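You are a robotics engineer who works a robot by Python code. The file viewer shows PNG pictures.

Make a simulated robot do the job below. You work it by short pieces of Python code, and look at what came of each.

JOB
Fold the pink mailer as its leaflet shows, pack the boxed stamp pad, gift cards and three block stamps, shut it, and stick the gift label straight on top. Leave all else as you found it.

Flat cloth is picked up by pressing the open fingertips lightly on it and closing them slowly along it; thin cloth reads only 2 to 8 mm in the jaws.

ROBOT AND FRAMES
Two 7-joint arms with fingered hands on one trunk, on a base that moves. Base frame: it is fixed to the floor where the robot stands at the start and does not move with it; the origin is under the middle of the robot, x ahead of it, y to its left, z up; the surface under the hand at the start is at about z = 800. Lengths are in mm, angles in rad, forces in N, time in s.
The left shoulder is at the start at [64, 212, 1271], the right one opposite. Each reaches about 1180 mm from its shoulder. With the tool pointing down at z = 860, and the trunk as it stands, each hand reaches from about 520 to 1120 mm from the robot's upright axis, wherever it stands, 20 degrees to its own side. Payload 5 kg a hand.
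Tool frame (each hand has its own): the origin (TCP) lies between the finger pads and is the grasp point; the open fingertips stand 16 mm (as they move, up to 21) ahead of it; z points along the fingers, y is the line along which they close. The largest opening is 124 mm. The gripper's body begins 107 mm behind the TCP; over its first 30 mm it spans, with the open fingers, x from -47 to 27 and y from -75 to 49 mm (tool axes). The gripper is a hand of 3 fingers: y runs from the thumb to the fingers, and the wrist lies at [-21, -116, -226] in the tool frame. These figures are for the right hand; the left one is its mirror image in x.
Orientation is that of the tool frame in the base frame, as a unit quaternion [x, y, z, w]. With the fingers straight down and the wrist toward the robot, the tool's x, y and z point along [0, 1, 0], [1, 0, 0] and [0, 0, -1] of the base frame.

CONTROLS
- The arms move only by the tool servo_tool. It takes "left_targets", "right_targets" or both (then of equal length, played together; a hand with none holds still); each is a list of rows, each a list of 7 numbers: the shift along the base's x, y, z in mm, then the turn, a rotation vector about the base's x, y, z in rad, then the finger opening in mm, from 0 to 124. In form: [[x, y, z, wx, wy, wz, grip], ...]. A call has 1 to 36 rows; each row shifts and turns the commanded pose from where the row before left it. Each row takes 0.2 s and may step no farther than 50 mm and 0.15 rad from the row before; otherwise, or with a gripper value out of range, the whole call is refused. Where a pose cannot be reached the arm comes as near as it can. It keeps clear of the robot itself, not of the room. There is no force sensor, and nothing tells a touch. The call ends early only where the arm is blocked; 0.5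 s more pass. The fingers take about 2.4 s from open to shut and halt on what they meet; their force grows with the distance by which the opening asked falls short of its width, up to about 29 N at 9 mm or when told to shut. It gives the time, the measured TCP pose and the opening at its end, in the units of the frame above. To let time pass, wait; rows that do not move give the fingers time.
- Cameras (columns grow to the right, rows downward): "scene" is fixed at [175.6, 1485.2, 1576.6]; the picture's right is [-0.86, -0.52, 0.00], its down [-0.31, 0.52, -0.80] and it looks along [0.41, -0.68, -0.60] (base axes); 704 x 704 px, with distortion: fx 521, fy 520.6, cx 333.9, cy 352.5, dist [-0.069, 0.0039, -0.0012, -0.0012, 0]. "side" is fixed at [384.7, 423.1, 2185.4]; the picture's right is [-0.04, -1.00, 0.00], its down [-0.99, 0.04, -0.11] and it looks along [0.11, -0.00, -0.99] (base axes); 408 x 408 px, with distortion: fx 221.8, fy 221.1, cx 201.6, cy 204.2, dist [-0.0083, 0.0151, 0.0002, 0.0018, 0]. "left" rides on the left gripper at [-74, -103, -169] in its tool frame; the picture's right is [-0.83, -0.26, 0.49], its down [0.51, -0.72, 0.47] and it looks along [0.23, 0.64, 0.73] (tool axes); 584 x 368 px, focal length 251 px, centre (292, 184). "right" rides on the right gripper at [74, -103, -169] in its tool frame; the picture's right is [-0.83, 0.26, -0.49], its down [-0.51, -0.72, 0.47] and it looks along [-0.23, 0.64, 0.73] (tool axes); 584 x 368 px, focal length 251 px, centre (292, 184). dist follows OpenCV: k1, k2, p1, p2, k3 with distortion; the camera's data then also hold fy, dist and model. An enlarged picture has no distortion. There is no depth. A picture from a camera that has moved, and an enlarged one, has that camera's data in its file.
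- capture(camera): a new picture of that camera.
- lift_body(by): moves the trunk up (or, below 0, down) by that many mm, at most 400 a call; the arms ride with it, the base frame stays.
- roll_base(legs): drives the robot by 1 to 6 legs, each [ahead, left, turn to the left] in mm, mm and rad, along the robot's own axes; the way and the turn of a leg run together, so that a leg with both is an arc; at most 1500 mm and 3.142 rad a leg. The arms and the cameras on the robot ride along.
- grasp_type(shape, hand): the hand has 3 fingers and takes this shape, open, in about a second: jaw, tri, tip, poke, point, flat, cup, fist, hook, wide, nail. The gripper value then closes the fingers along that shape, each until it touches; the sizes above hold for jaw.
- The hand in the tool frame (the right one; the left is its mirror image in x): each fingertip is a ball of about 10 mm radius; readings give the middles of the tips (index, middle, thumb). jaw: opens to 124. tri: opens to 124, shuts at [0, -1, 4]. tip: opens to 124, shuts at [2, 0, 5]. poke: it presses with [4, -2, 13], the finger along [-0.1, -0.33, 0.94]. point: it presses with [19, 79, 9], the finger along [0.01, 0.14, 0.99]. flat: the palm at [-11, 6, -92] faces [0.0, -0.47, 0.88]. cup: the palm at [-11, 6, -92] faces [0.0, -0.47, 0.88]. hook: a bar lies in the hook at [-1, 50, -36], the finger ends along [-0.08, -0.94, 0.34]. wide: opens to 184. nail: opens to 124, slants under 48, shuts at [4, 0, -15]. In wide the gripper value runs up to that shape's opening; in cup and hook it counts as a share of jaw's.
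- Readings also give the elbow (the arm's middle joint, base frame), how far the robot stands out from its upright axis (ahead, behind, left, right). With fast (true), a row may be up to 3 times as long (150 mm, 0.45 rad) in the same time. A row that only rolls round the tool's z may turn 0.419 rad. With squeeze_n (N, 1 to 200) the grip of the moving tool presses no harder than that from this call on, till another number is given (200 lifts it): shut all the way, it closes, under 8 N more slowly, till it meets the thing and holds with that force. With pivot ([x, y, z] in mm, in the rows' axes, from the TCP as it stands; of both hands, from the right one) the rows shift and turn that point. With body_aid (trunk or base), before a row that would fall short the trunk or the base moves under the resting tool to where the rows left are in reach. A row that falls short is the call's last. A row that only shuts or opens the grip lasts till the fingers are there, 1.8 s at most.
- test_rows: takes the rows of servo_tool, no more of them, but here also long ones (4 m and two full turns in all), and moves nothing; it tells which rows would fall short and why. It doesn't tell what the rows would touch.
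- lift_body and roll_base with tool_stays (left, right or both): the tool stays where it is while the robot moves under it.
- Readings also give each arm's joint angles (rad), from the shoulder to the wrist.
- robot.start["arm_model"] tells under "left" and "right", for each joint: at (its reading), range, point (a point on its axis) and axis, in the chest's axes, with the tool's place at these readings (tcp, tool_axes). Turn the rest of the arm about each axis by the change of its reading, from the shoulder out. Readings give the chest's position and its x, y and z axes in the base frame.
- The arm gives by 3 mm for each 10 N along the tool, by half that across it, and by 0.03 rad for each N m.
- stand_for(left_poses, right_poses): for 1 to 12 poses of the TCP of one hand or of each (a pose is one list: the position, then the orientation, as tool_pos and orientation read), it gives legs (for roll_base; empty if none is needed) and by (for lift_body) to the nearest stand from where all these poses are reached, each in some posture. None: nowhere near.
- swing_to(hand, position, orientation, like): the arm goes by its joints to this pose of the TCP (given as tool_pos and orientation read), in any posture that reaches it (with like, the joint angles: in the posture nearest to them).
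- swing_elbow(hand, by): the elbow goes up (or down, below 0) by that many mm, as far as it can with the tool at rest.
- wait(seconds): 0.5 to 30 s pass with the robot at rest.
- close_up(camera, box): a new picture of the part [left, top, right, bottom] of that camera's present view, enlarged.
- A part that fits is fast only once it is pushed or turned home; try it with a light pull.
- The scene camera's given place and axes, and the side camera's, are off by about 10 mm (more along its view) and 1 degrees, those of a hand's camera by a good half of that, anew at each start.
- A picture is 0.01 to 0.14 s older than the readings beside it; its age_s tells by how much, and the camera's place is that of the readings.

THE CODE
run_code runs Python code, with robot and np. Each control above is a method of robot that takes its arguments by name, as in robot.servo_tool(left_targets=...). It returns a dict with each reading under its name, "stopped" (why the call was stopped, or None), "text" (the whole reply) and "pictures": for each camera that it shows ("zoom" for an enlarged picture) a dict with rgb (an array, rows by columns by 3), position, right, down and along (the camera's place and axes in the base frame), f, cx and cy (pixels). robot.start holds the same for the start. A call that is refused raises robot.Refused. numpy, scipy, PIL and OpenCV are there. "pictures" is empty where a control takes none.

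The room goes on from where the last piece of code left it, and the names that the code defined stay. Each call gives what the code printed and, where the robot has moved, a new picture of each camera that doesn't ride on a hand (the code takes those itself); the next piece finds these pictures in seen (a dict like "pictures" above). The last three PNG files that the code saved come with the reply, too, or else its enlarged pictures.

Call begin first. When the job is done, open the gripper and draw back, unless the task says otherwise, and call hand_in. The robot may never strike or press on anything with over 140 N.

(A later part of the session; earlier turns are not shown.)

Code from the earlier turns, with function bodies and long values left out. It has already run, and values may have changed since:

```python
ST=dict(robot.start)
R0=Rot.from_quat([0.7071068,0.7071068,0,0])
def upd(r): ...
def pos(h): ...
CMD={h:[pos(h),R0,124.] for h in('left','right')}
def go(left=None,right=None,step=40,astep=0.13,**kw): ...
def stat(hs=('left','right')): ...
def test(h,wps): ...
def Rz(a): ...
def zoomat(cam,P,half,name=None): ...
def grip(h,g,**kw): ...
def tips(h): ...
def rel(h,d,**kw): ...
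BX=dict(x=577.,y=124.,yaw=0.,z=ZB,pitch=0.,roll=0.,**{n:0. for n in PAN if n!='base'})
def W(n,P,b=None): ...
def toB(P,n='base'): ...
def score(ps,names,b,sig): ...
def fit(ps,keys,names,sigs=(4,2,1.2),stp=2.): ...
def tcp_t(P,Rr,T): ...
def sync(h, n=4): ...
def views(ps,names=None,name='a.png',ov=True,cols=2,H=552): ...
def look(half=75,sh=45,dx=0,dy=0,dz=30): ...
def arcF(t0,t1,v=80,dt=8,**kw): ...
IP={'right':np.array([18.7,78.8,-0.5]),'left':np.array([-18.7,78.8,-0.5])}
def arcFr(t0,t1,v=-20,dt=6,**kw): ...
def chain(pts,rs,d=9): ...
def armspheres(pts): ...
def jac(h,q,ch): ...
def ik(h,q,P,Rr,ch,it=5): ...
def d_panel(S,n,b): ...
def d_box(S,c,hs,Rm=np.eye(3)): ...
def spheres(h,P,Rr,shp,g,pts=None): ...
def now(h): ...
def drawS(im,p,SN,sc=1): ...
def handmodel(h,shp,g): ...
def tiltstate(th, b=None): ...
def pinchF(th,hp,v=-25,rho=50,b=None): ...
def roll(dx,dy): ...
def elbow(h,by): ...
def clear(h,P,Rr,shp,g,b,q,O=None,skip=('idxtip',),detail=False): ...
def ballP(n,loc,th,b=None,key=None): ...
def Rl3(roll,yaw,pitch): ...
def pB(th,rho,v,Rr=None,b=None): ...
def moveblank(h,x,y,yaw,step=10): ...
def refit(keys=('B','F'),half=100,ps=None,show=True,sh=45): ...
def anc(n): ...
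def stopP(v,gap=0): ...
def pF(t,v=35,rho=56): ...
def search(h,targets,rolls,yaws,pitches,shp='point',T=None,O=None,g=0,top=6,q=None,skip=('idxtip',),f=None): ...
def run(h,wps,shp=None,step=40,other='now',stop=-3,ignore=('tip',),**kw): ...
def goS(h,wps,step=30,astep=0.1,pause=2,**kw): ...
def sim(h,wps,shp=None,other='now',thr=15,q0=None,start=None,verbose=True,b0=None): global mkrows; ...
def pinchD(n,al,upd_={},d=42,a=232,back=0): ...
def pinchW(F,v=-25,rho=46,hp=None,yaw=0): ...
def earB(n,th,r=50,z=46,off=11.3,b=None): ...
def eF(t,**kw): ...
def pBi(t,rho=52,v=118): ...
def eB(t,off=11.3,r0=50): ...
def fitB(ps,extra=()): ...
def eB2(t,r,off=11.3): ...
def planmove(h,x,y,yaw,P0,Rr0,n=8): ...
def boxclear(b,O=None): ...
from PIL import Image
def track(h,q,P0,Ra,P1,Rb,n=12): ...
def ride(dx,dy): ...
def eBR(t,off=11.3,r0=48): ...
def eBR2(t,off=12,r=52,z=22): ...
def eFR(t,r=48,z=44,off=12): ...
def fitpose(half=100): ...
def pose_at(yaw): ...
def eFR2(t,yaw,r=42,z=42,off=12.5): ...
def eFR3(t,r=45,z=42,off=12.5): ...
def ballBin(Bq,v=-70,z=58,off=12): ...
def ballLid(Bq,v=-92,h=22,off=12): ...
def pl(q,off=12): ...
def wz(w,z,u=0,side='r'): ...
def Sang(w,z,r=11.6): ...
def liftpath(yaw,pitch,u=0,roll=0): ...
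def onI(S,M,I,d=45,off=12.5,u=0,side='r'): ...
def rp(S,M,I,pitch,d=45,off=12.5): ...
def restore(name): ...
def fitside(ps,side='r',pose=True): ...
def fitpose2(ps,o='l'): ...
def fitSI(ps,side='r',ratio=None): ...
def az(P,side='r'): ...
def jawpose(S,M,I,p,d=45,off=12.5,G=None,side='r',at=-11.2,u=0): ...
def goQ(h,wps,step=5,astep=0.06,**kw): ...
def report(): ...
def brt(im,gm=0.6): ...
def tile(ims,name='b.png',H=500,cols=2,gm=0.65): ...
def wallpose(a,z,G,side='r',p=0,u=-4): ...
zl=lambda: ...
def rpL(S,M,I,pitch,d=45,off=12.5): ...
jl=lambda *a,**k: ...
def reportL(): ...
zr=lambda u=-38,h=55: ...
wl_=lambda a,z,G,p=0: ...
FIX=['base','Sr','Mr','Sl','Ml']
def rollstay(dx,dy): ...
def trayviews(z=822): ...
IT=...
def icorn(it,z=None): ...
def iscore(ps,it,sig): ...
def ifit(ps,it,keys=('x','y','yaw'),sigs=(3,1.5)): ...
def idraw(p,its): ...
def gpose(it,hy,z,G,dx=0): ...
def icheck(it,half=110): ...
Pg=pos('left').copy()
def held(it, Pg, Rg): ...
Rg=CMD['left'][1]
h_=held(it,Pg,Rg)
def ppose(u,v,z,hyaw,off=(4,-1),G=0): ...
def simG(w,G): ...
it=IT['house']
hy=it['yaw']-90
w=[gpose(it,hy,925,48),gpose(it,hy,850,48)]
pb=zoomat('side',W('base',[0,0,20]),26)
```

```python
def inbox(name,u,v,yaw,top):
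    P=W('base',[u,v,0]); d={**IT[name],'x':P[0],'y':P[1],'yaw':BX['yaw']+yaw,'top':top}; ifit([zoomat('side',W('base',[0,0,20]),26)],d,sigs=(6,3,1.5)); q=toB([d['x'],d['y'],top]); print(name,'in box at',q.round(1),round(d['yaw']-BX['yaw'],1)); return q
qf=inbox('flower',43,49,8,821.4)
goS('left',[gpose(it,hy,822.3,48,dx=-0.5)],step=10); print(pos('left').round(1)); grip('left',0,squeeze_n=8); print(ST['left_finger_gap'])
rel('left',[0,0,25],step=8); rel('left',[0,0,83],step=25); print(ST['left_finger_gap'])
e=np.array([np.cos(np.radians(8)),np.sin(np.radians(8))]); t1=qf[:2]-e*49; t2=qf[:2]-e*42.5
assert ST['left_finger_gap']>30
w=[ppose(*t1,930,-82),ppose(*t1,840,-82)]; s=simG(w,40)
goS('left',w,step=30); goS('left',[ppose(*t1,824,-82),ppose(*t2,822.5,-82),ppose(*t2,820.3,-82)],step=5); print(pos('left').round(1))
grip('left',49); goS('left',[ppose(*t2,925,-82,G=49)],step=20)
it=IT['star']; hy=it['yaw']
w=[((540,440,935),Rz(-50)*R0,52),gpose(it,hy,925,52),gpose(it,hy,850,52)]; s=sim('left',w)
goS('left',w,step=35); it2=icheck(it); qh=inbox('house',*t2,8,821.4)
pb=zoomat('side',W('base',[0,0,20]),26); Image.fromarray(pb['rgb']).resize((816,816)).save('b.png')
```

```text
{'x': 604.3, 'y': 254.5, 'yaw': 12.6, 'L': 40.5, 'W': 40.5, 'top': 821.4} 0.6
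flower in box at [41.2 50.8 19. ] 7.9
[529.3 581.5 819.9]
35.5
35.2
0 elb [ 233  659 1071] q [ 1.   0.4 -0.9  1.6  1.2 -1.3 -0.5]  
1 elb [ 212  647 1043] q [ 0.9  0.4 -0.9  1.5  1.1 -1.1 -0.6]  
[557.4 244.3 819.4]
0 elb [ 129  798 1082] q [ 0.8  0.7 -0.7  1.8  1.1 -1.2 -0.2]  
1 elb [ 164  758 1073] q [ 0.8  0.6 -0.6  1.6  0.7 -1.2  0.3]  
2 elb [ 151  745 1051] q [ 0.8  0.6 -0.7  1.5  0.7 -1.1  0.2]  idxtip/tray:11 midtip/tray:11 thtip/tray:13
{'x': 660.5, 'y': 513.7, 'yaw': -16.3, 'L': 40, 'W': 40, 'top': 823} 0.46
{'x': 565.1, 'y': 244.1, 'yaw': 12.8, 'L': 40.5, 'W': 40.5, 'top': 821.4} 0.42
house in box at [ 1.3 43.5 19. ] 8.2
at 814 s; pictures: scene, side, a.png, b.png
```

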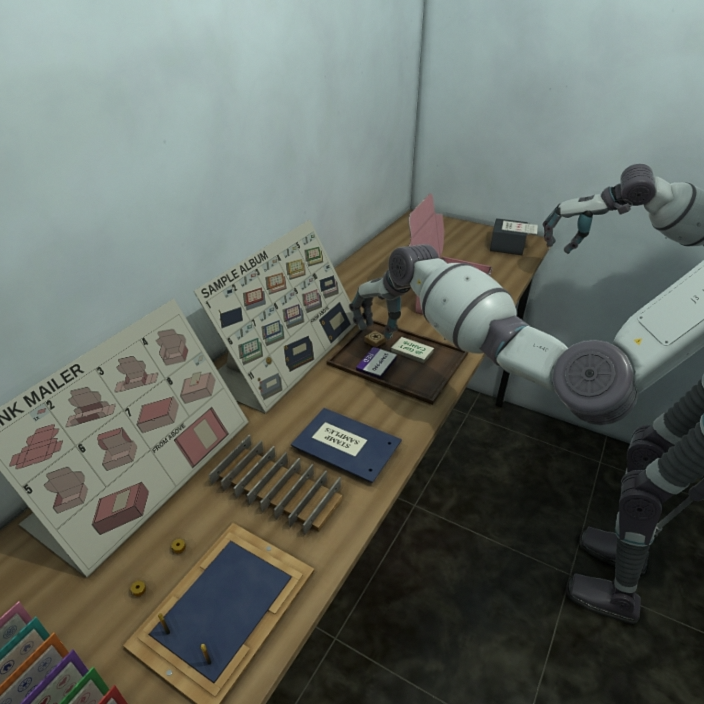

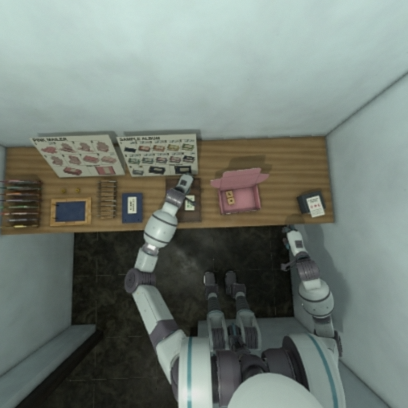

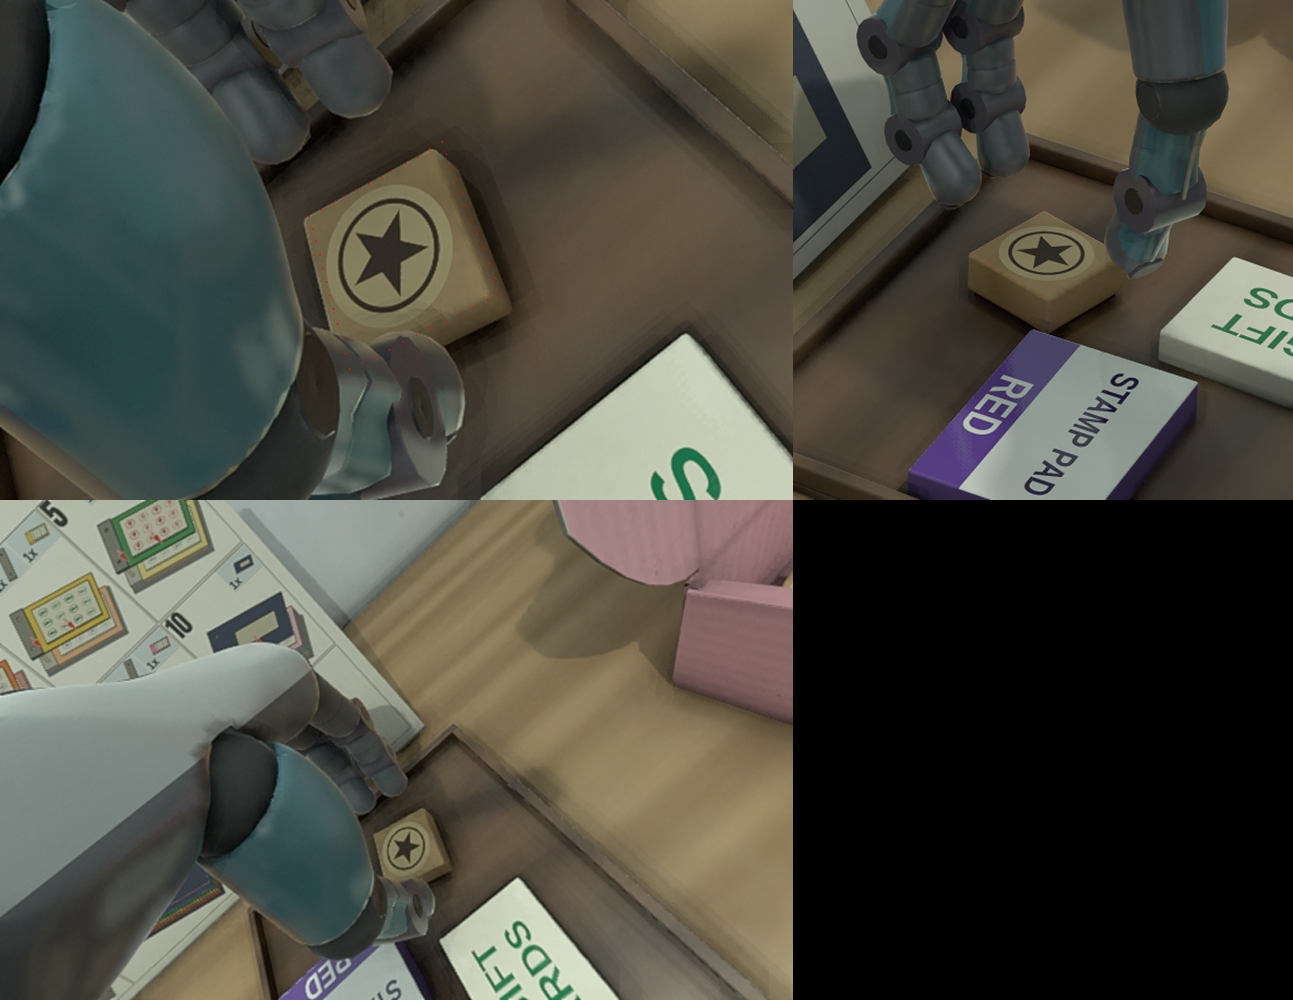

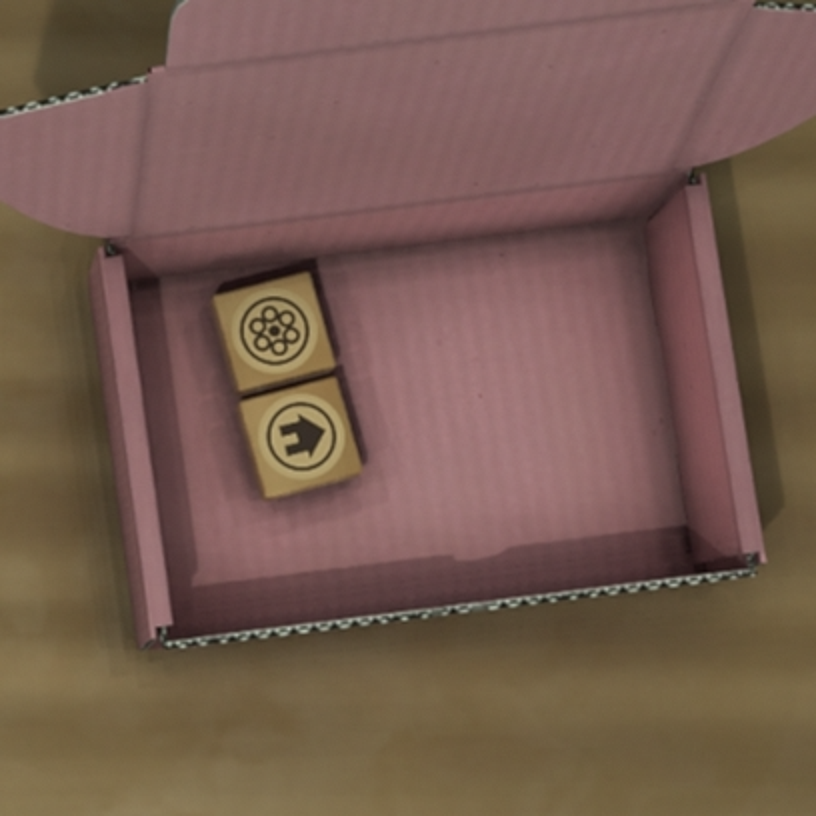

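```python
it['y']+=1
goS('left',[gpose(it,hy,822.8,52)],step=10); print(pos('left').round(1)); grip('left',0,squeeze_n=8); print(ST['left_finger_gap'])
rel('left',[0,0,25],step=8); rel('left',[0,0,83],step=25); print(ST['left_finger_gap'])
t1=qh[:2]-e*46.5+[0,3]; t2=qh[:2]-e*41.5+[0,3]
assert ST['left_finger_gap']>30
w=[((540,440,935),Rz(-50)*R0,0),ppose(*t1,930,-82),ppose(*t1,840,-82)]; s=simG(w+[ppose(*t1,822,-82)],40)
goS('left',w,step=30); goS('left',[ppose(*t1,824,-82),ppose(*t2,822.5,-82),ppose(*t2,820.3,-82)],step=5); print(pos('left').round(1))
grip('left',49); goS('left',[ppose(*t2,925,-82,G=49)],step=20)
it=IT['pad']; hy=it['yaw']
w=[((540,440,935),Rz(-40)*R0,78),gpose(it,hy,925,78),gpose(it,hy,850,78)]; s=sim('left',w)
goS('left',w,step=35); it2=icheck(it); qs=inbox('star',*t2,8,821.4)
pb=zoomat('side',W('base',[0,0,20]),26); Image.fromarray(pb['rgb']).resize((816,816)).save('b.png')
```

```text
[656.1 509.  822. ]
37.8
36.9
0 elb [ 129  799 1084] q [ 0.8  0.7 -0.7  1.8  1.1 -1.2 -0.2]  
1 elb [ 218  672 1063] q [ 0.9  0.4 -0.9  1.7  1.1 -1.3 -0.5]  
2 elb [ 195  662 1036] q [ 0.8  0.4 -0.9  1.6  1.1 -1.1 -0.6]  idxtip/F:14 thtip/F:14 th/F:15
3 elb [ 191  659 1031] q [ 0.8  0.4 -0.9  1.5  1.1 -1.1 -0.6]  idxtip/base:5 midtip/base:5 idxtip/table:7 midtip/table:7 thtip/base:7 thtip/table:9 idxtip/F:12 thtip/F:13 th/F:13
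[519.1 234.6 821.4]
0 elb [ 122  798 1076] q [ 0.7  0.7 -0.7  1.9  0.9 -1.2  0. ]  
1 elb [ 107  804 1072] q [ 0.7  0.7 -0.6  1.7  0.6 -1.2  0.6]  
2 elb [  93  791 1050] q [ 0.6  0.7 -0.6  1.6  0.5 -1.1  0.6]  idxtip/tray:12 midtip/tray:12 thtip/tray:14
{'x': 611.5, 'y': 596.5, 'yaw': 1.0, 'L': 64.6, 'W': 92.5, 'top': 818.5} 0.43
{'x': 523.1, 'y': 239.7, 'yaw': 13.6, 'L': 40, 'W': 40, 'top': 821.4} 0.58
star in box at [-40.9  42.6  19. ] 9.0
at 835 s; pictures: scene, side, a.png, b.png
```

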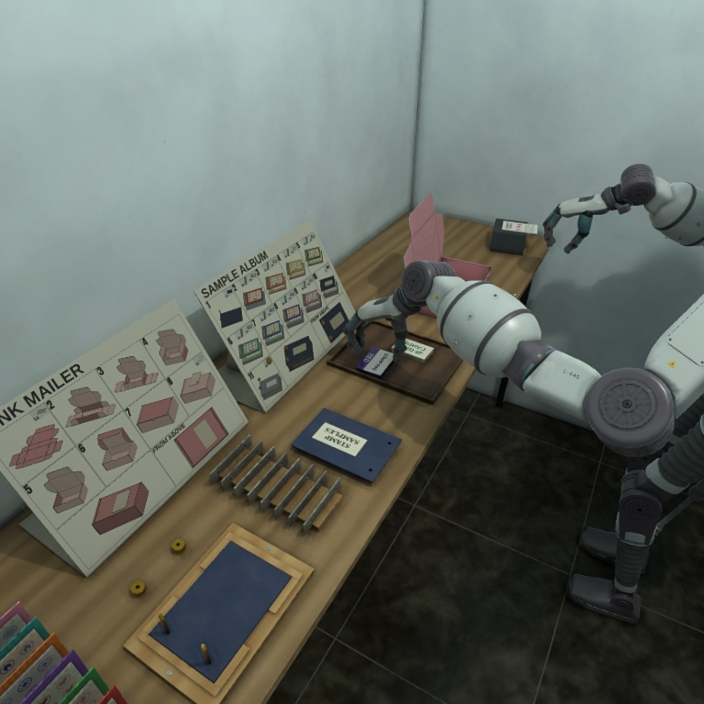

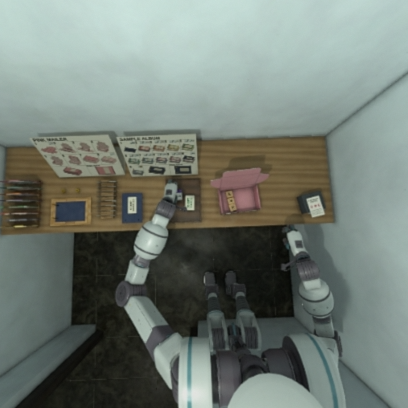

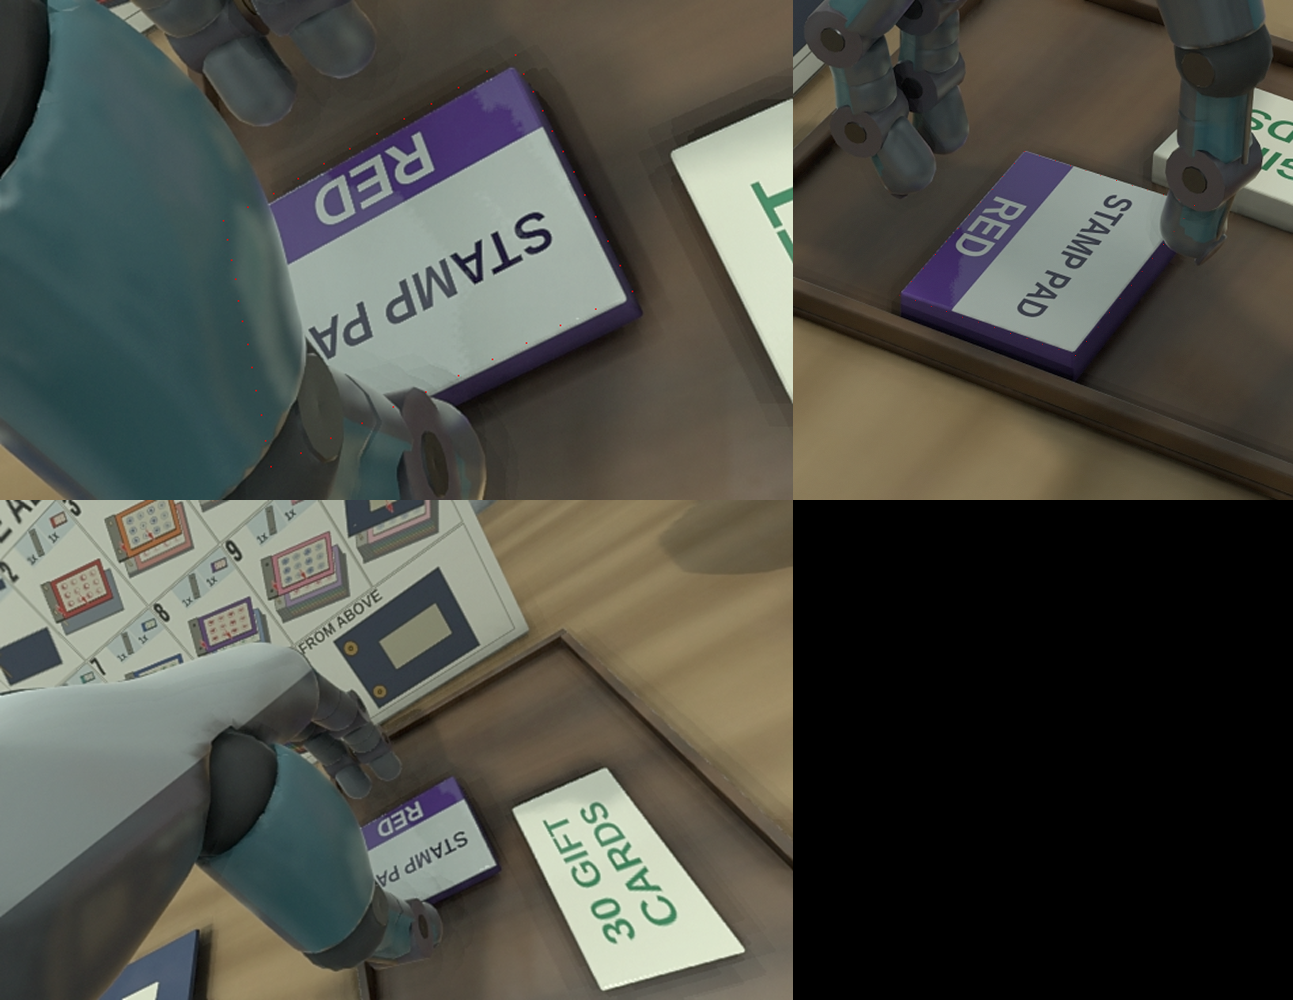

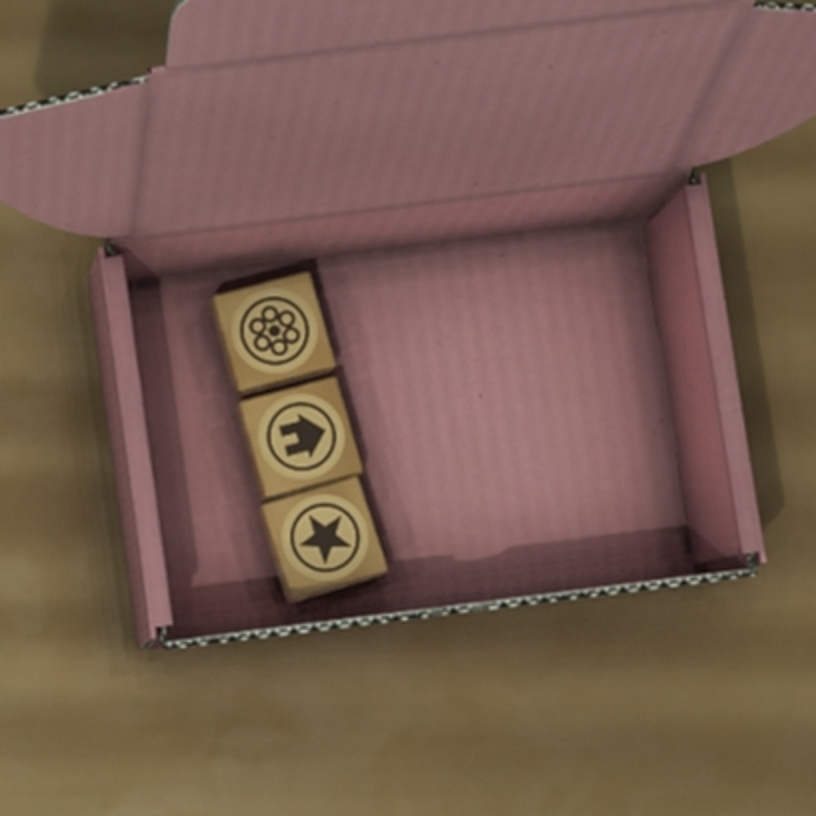

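```python
it['x']=612.6; it['y']=595.3
goS('left',[gpose(it,hy,826,78),gpose(it,hy,821.8,78)],step=10); print(pos('left').round(1),tips('left')[:,2].round(1)); grip('left',0,squeeze_n=9); print(ST['left_finger_gap'],ST['left_fingertips'])
rel('left',[0,-2,20],step=6); print(ST['left_finger_gap'])
tile([zoomat('left',pos('left'),110),zoomat('scene',pos('left'),35)],gm=0.8,name='a.png')
w=[((540,440,935),Rz(0)*R0,0),ppose(-8,-34,930,0),ppose(-8,-34,840,0),ppose(-8,-34,820,0)]; s=simG(w,64); s=sim('left',[(w[-1][0],w[-1][1],75)],start=[w[-1][0],w[-1][1],75],q0=s['q'])
```

```text
[611.2 590.7 820.8] [815.8 815.4 816.3]
59.8 [[-8.7, 39.0, 5.2], [15.7, 39.9, 5.7], [-0.4, -40.1, 2.9]]
59.6
0 elb [ 113  746 1025] q [ 0.7  0.6 -0.6  2.   0.4 -1.5  0.7]  idxtip/tray:9 midtip/tray:9 thtip/tray:11
1 elb [ 208  516 1006] q [ 0.8  0.1 -0.9  1.7  0.  -1.6  1. ]  
2 elb [181 520 985] q [ 0.8  0.1 -0.9  1.6 -0.  -1.5  1. ]  mid/lid:15
3 elb [176 519 982] q [ 0.7  0.1 -0.9  1.5 -0.  -1.4  1. ]  idxtip/base:3 midtip/base:3 idxtip/table:5 midtip/table:5 thtip/base:5 thtip/table:7 mid/B:12 mid/lid:13
0 elb [176 519 982] q [ 0.7  0.1 -0.9  1.5 -0.  -1.4  1. ]  idxtip/base:3 midtip/base:3 idxtip/table:5 midtip/table:5 thtip/base:5 thtip/table:7 mid/B:8 mid/lid:9 thtip/F:11
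at 839 s; pictures: scene, side, a.png
```

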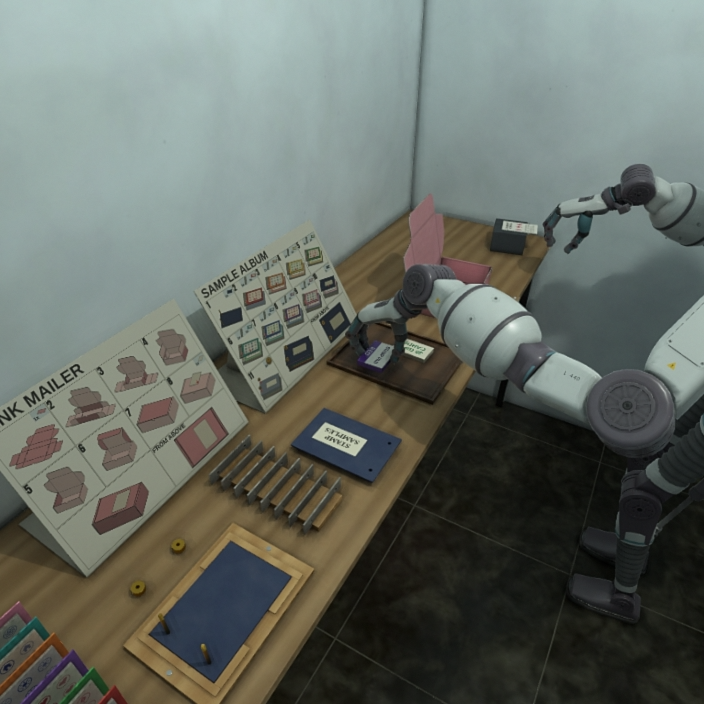

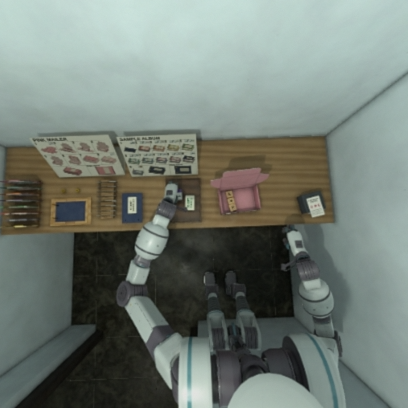

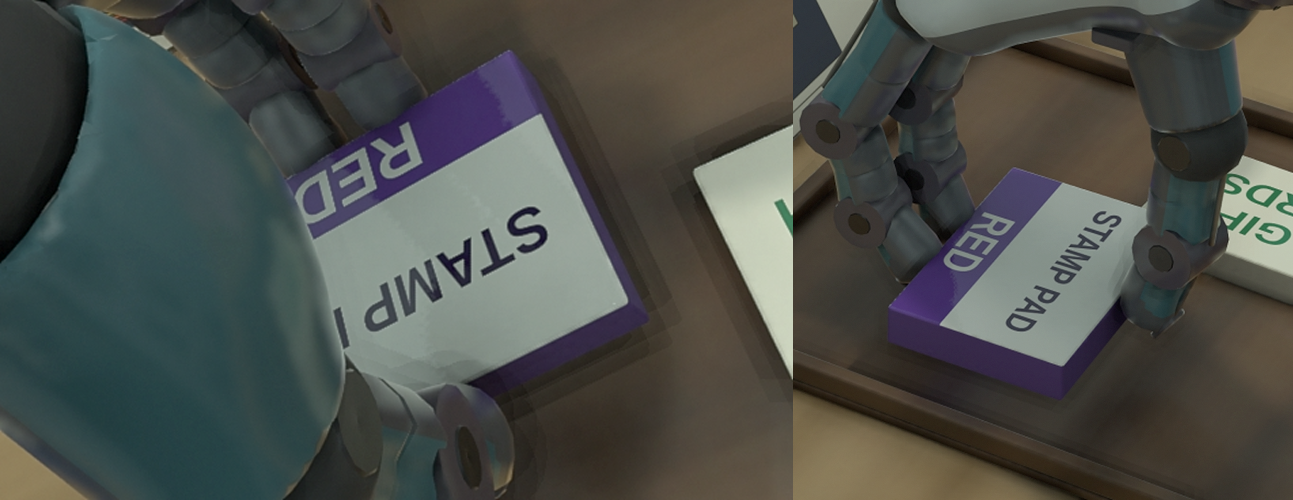

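```python
w=[((590,580,935),CMD['left'][1],0),((545,440,935),Rz(0)*R0,0),ppose(-9,-34,930,0),ppose(-9,-34,840,0)]
t=test('left',w+[ppose(-9,-34,820,0)]); print(t[:40]); assert 'every row' in t
goS('left',w,step=22); print(ST['left_finger_gap']); goS('left',[ppose(-9,-34,820.3,0)],step=5); print(pos('left').round(1))
grip('left',74); goS('left',[ppose(-10,-34,928,0,G=74)],step=20)
it=IT['cards']; hy=it['yaw']-90
w=[((530,400,935),Rz(-40)*R0,70),gpose(it,hy,925,70),gpose(it,hy,850,70)]; s=sim('left',w)
goS('left',w,step=35); it2=icheck(it); qp=inbox('pad',-9,-34,0,816.9)
pb=zoomat('side',W('base',[0,0,20]),26); Image.fromarray(pb['rgb']).resize((816,816)).save('b.png')
```

```text
every row is in reach
left fingertips at
58.7
[560.7 161.1 819.7]
0 elb [ 133  782 1070] q [ 0.8  0.7 -0.7  1.9  0.9 -1.2  0.1]  
1 elb [ 178  790 1121] q [ 0.9  0.7 -0.8  1.5  1.6 -1.4 -1.2]  
2 elb [ 171  774 1097] q [ 0.9  0.7 -0.8  1.4  1.5 -1.3 -1.3]  idxtip/tray:12 midtip/tray:12 thtip/tray:14
{'x': 560.5, 'y': 501.5, 'yaw': -2.3, 'L': 90.5, 'W': 55.5, 'top': 817.5} 0.43
{'x': 560.0, 'y': 166.1, 'yaw': 4.6, 'L': 64.6, 'W': 92.5, 'top': 816.9} 0.69
pad in box at [-10.  -33.8  14.5] -0.0
at 858 s; pictures: scene, side, a.png, b.png
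```

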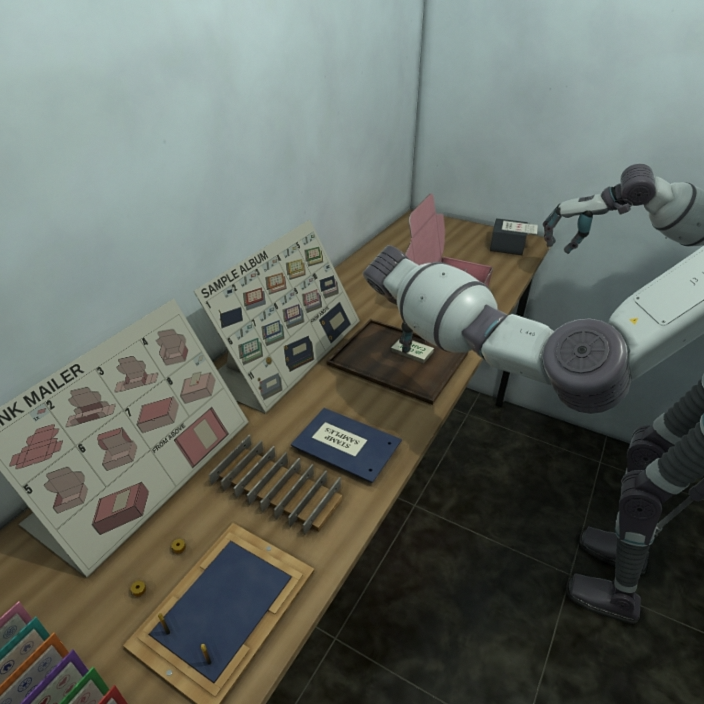

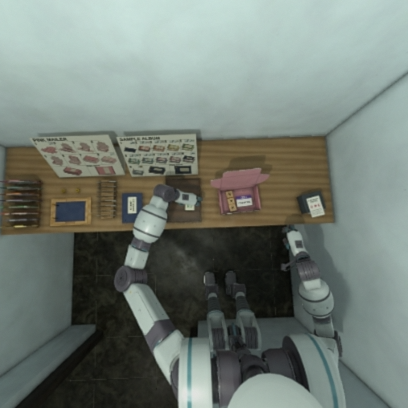

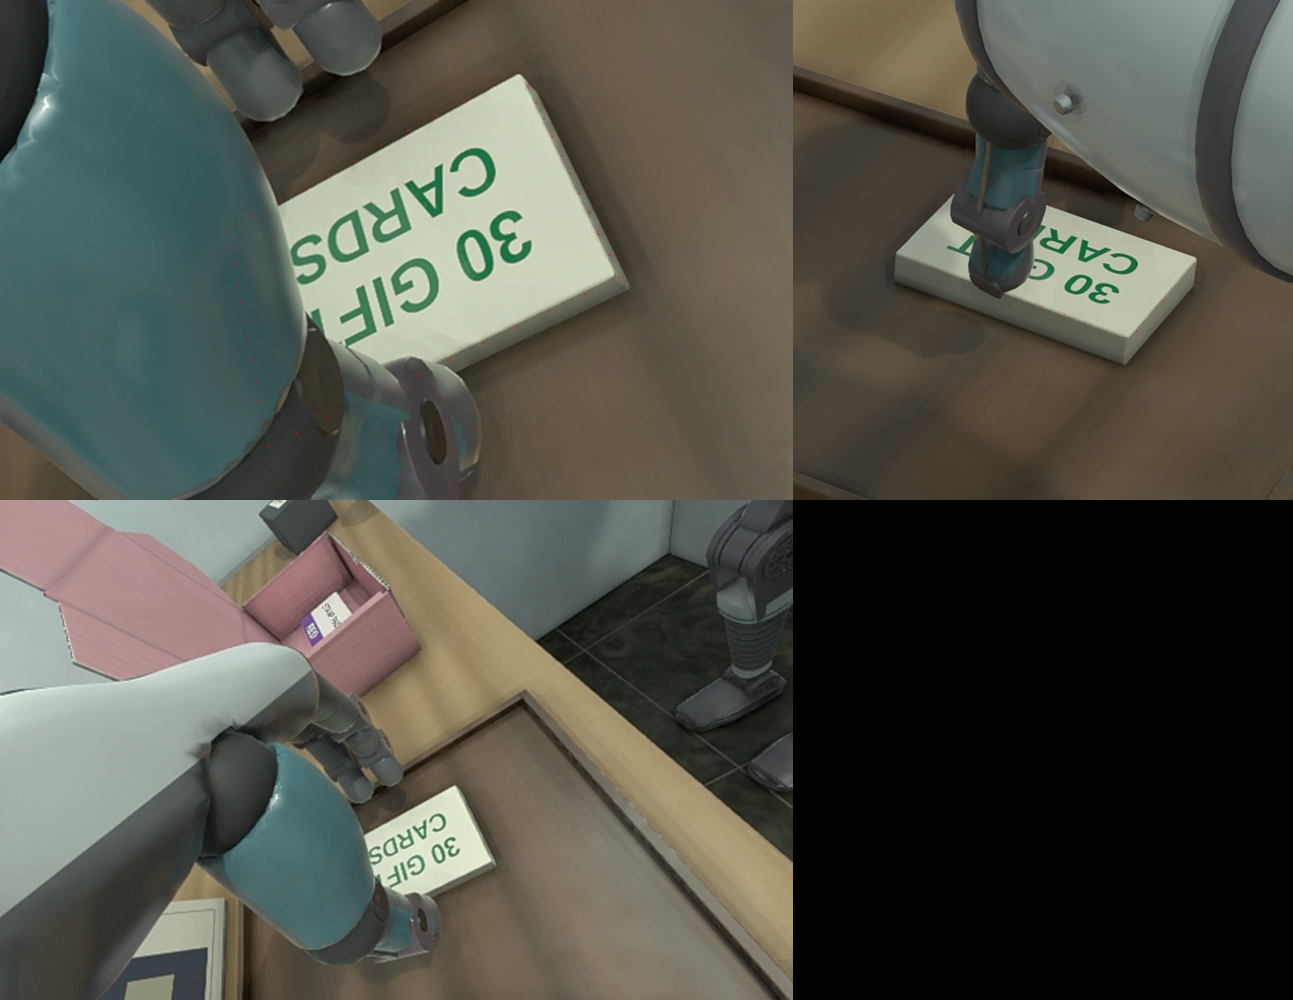

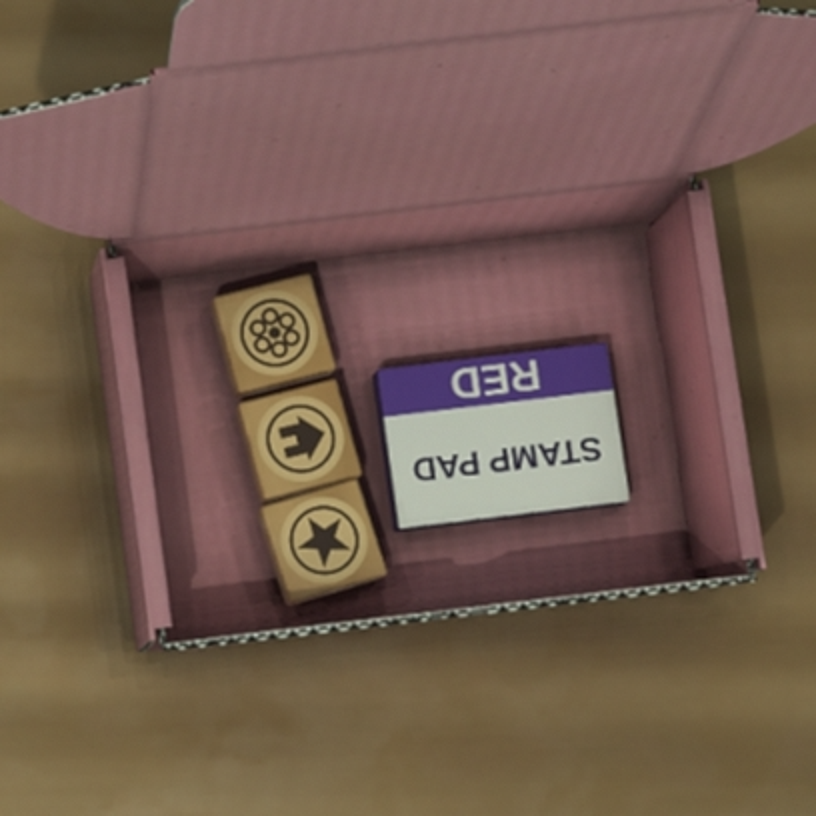

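```python
goS('left',[gpose(it,hy,826,70),gpose(it,hy,821.8,70)],step=10); print(pos('left').round(1),tips('left')[:,2].round(1)); grip('left',0,squeeze_n=9); print(ST['left_finger_gap'],ST['left_fingertips'])
rel('left',[0,0,20],step=6); print(ST['left_finger_gap'])
tile([zoomat('left',pos('left'),110),zoomat('scene',pos('left'),35)],gm=0.8,name='a.png')
ps=look(half=100,dz=50); fit(ps,['x','y','yaw'],FIX,sigs=(2,1.2))
```

```text
[555.7 501.6 821.1] [817.1 816.7 817. ]
50.9 [[-9.0, 34.1, 5.7], [14.4, 35.5, 5.5], [-0.4, -36.7, 4.1]]
49.0
{'x': np.float64(568.7), 'y': np.float64(200.3), 'yaw': np.float64(5.3)} score 1.892
at 862 s; pictures: scene, side, a.png
```

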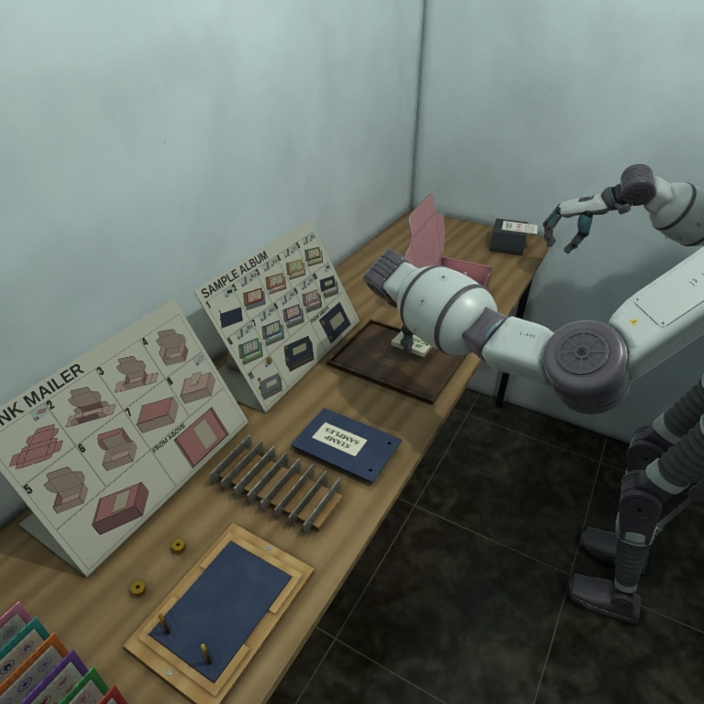

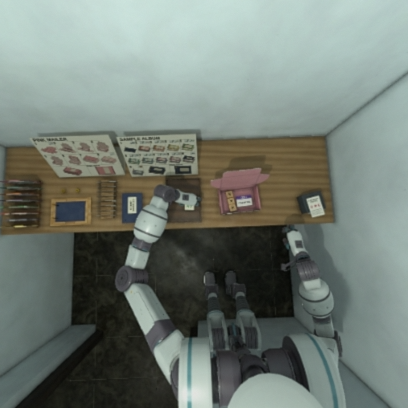

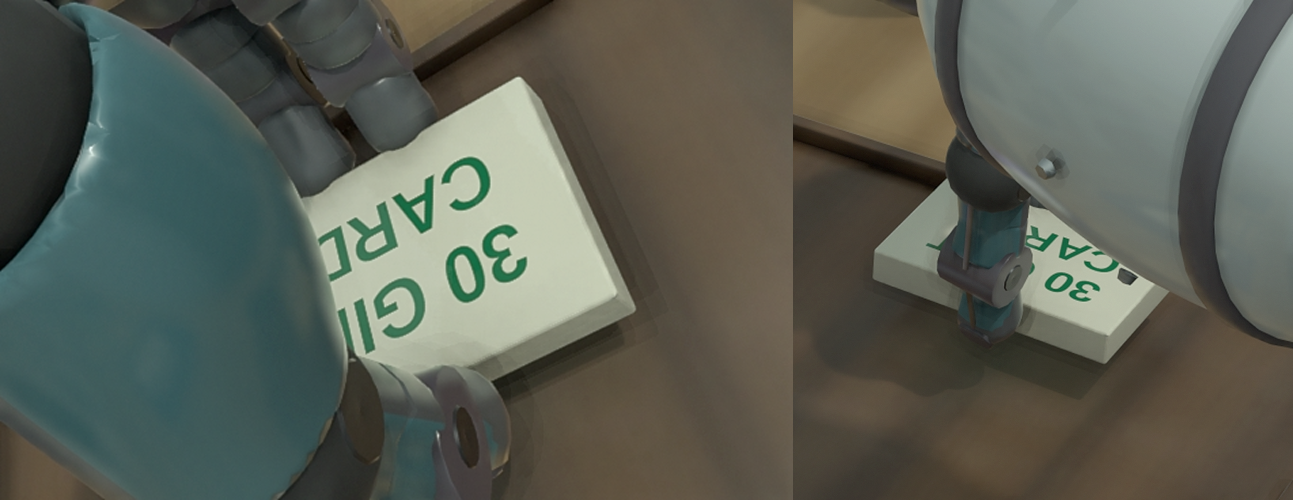

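```python
p0=zoomat('scene',pos('left'),25); G=[]
for i in range(4):
    rel('left',[0,0,3 if i%2==0 else -3]); upd(robot.wait(seconds=0.7)); G.append(ST['left_finger_gap'])
p1=zoomat('scene',pos('left')*0+CMD['left'][0],25); print(G,ST['left_fingertips'])
tile([p0,p1,zoomat('right',pos('left'),25)],gm=0.8,name='a.png',cols=3,H=420)
```

```text
[49.0, 49.0, 49.0, 49.0] [[-9.0, 33.6, 5.7], [14.7, 34.7, 4.7], [-0.4, -36.7, 4.1]]
at 867 s; pictures: scene, side, a.png
```

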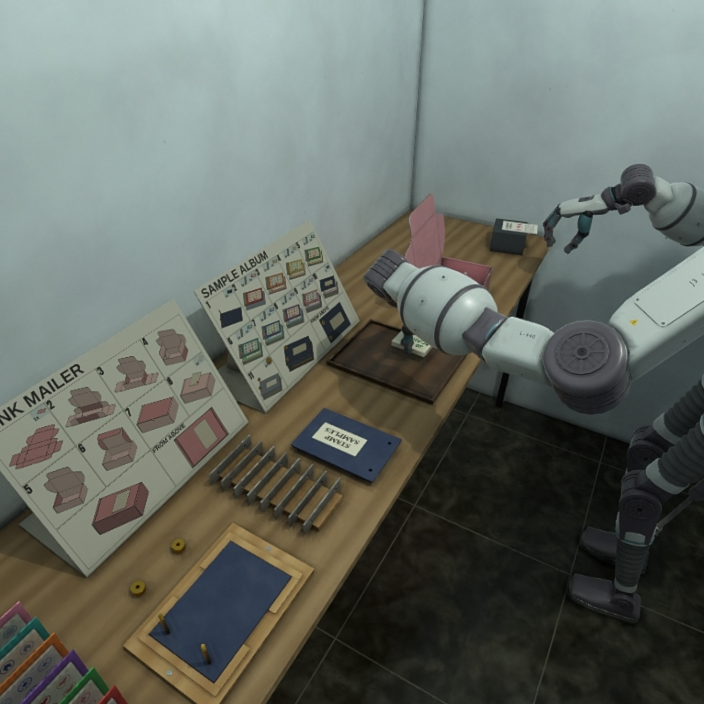

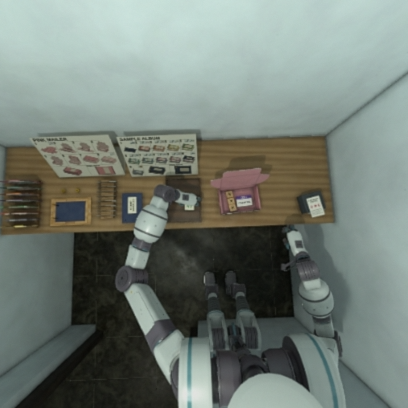

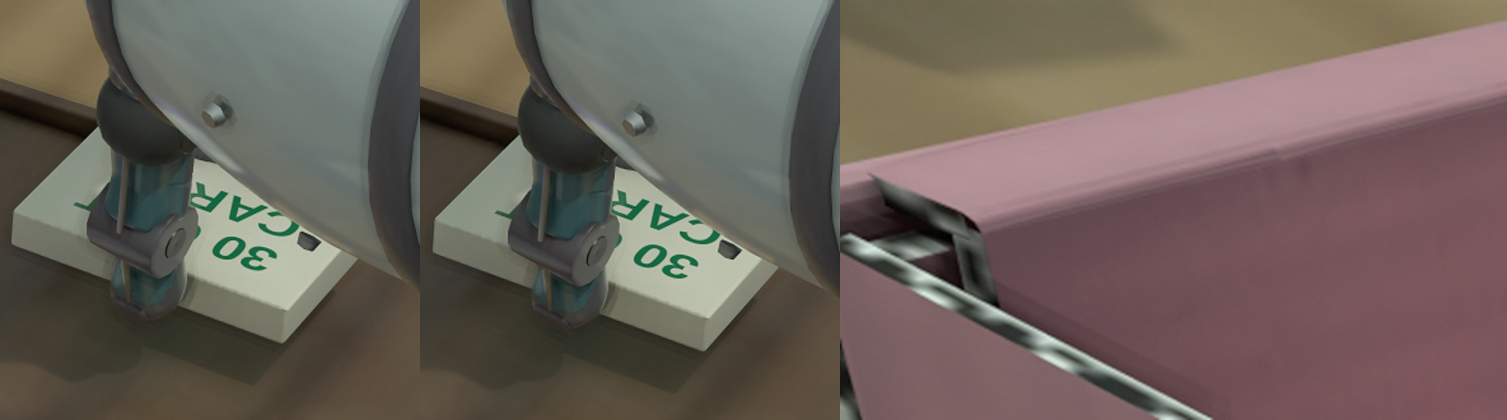

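```python
print(stat()) if callable(stat) else None
print(BX)
import inspect
print(CMD)
print(IP)
```

```text
left t 867.0 pos [555.7 499.7 840.5] err [-1.9 -1.6 -1.3] aerr [-0.002  0.     0.001] gap 49.0 q [0.873, 0.679, -0.801, 1.36, 1.541, -1.333, -1.271]
right t 867.0 pos [342.1 -28.8 934.1] err [ 2.1  1.2 -0.9] aerr [-0.003  0.006  0.002] gap 30.3 q [-0.162, 0.548, 0.08, 2.429, 0.272, -1.269, 0.419]
None
{'x': np.float64(568.6597554111415), 'y': np.float64(200.3359167104514), 'yaw': np.float64(5.296630161081243), 'z': 802.4, 'pitch': 0.0, 'roll': 0.0, 'F': 84.5, 'B': np.float64(86.11526886026031), 'lid': np.float64(-7.77868388295169), 'T': np.float64(-2.1327595141414424), 'eFl': 90, 'eBl': 90, 'Sl': 90, 'Ml': 90, 'Il': 90, 'Dl': -3.0, 'eFr': 90, 'eBr': 90, 'Sr': 90, 'Mr': 90, 'Ir': 90, 'Dr': np.float64(1.0793395319099912)}
{'left': [array([557.60073642, 501.28733784, 841.8       ]), Rotation.from_matrix(array([[ 0.99878392, -0.04930187,  0.        ],
                            [-0.04930187, -0.99878392, -0.        ],
                            [ 0.        ,  0.        , -1.        ]])), 0.0], 'right': [array([340., -30., 935.]), Rotation.from_matrix(array([[ 5.23359562e-02,  9.83458108e-01,  1.73410199e-01],
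                            [ 9.98629535e-01, -5.15408555e-02, -9.08804343e-03],
                            [-1.38777878e-17,  1.73648178e-01, -9.84807753e-01]])), 30.0]}
{'right': array([18.7, 78.8, -0.5]), 'left': array([-18.7,  78.8,  -0.5])}
at 867 s; pictures: none, as the robot has not moved
```

```python
P0,Rr0,_=CMD['left']
w=[(np.array([P0[0],P0[1],935.]),Rr0,0),(np.array([545,440,935.]),Rz(-45)*R0,0),ppose(-10,-34,930,0)]
print(ppose(-10,-34,930,0))
sim('left',w)
```

```text
(array([563.20604116, 161.66736358, 930.        ]), Rotation.from_matrix(array([[-0.09231202,  0.99573013,  0.        ],
                            [ 0.99573013,  0.09231202,  0.        ],
                            [ 0.        ,  0.        , -1.        ]])), 0)
0 elb [ 179  792 1124] q [ 0.9  0.7 -0.8  1.5  1.6 -1.4 -1.1]  idxtip/tray:14 midtip/tray:14
1 elb [ 132  806 1094] q [ 0.8  0.8 -0.8  1.8  1.  -1.1 -0.1]  
2 elb [ 215  523 1013] q [ 0.8  0.1 -0.9  1.7  0.1 -1.6  1. ]
at 867 s; pictures: none, as the robot has not moved
```

```python
goS('left',w[:1],step=12)
goS('left',w[1:],step=20,astep=0.08)
ps=look(half=110,dz=50)
views(ps,ov=False)
```

```text
at 875 s; pictures: scene, side, a.png
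```

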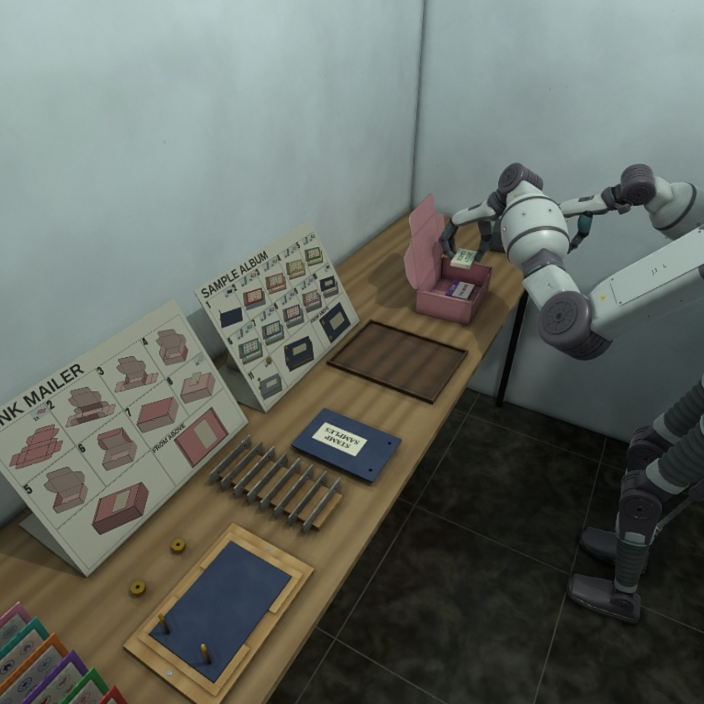

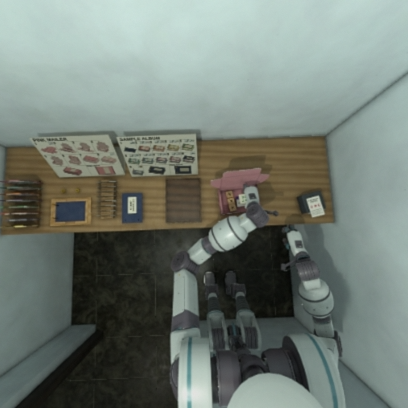

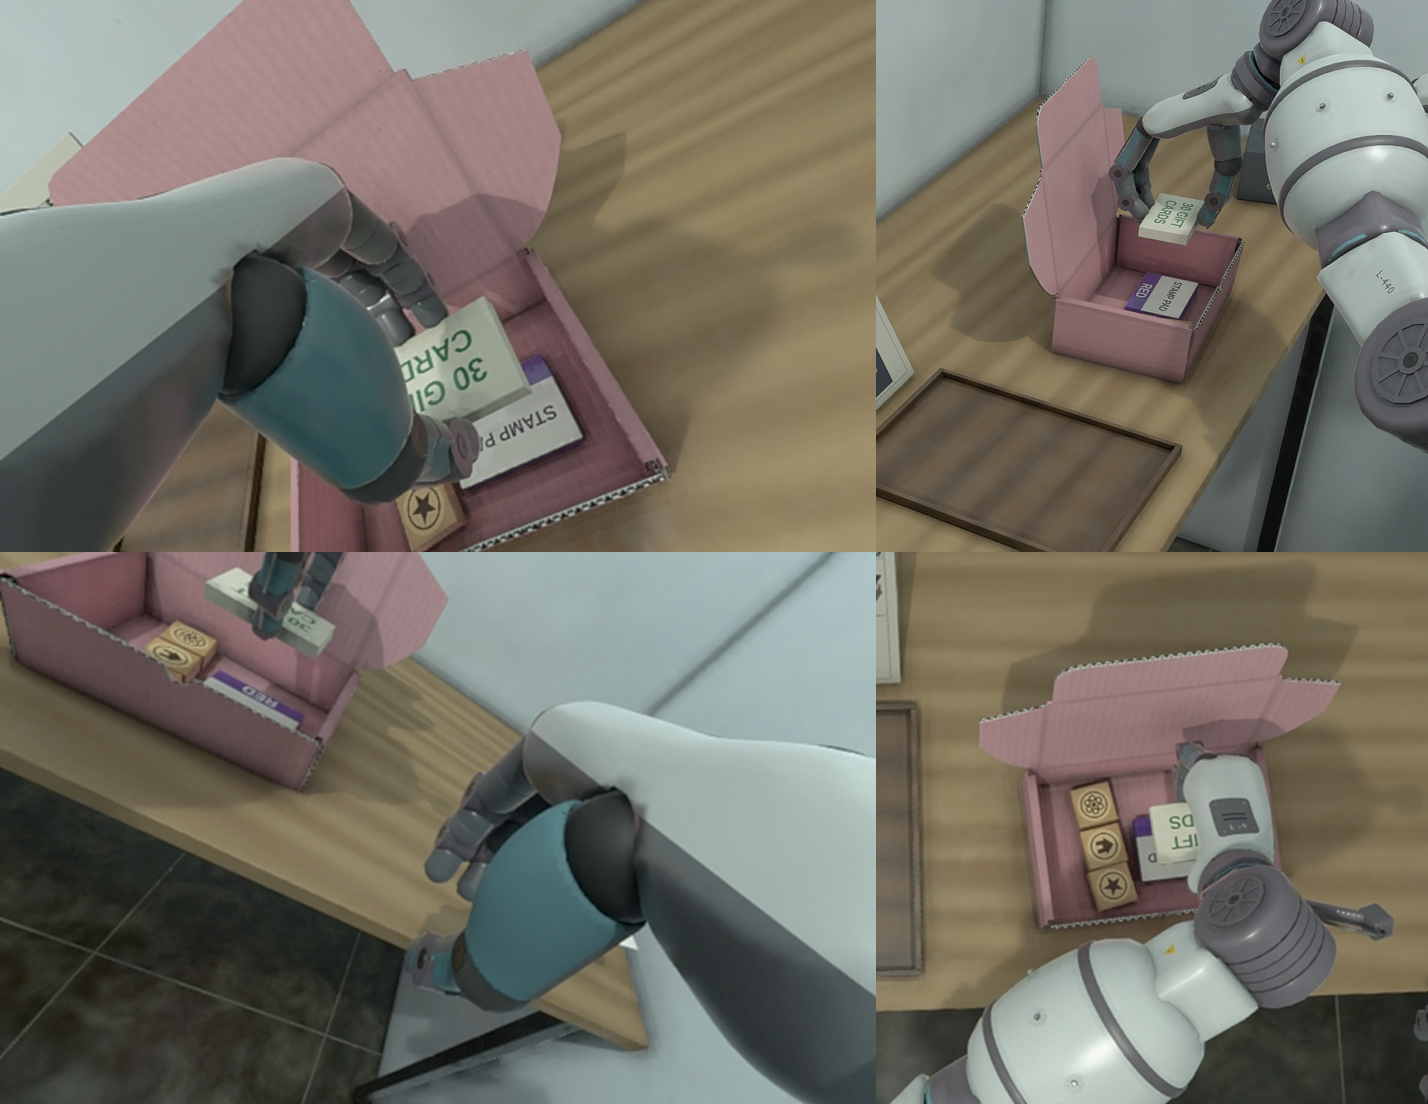

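```python
goS('left',[ppose(-10,-34,850,0)],step=12)
goS('left',[ppose(-10,-34,834.2,0)],step=4)
print(stat())
ps=look(half=110,dz=50)
views(ps,ov=False)
```

```text
left t 878.6 pos [562.4 161.2 833.8] err [-0.8 -0.5 -0.4] aerr [ 0.    -0.006 -0.003] gap 49.5 q [0.771, 0.133, -0.969, 1.553, 0.01, -1.468, 1.044]
right t 878.6 pos [341.9 -28.8 934. ] err [ 1.9  1.2 -1. ] aerr [-0.003  0.006  0.002] gap 30.3 q [-0.162, 0.548, 0.08, 2.429, 0.274, -1.269, 0.419]
None
at 879 s; pictures: scene, side, a.png
```

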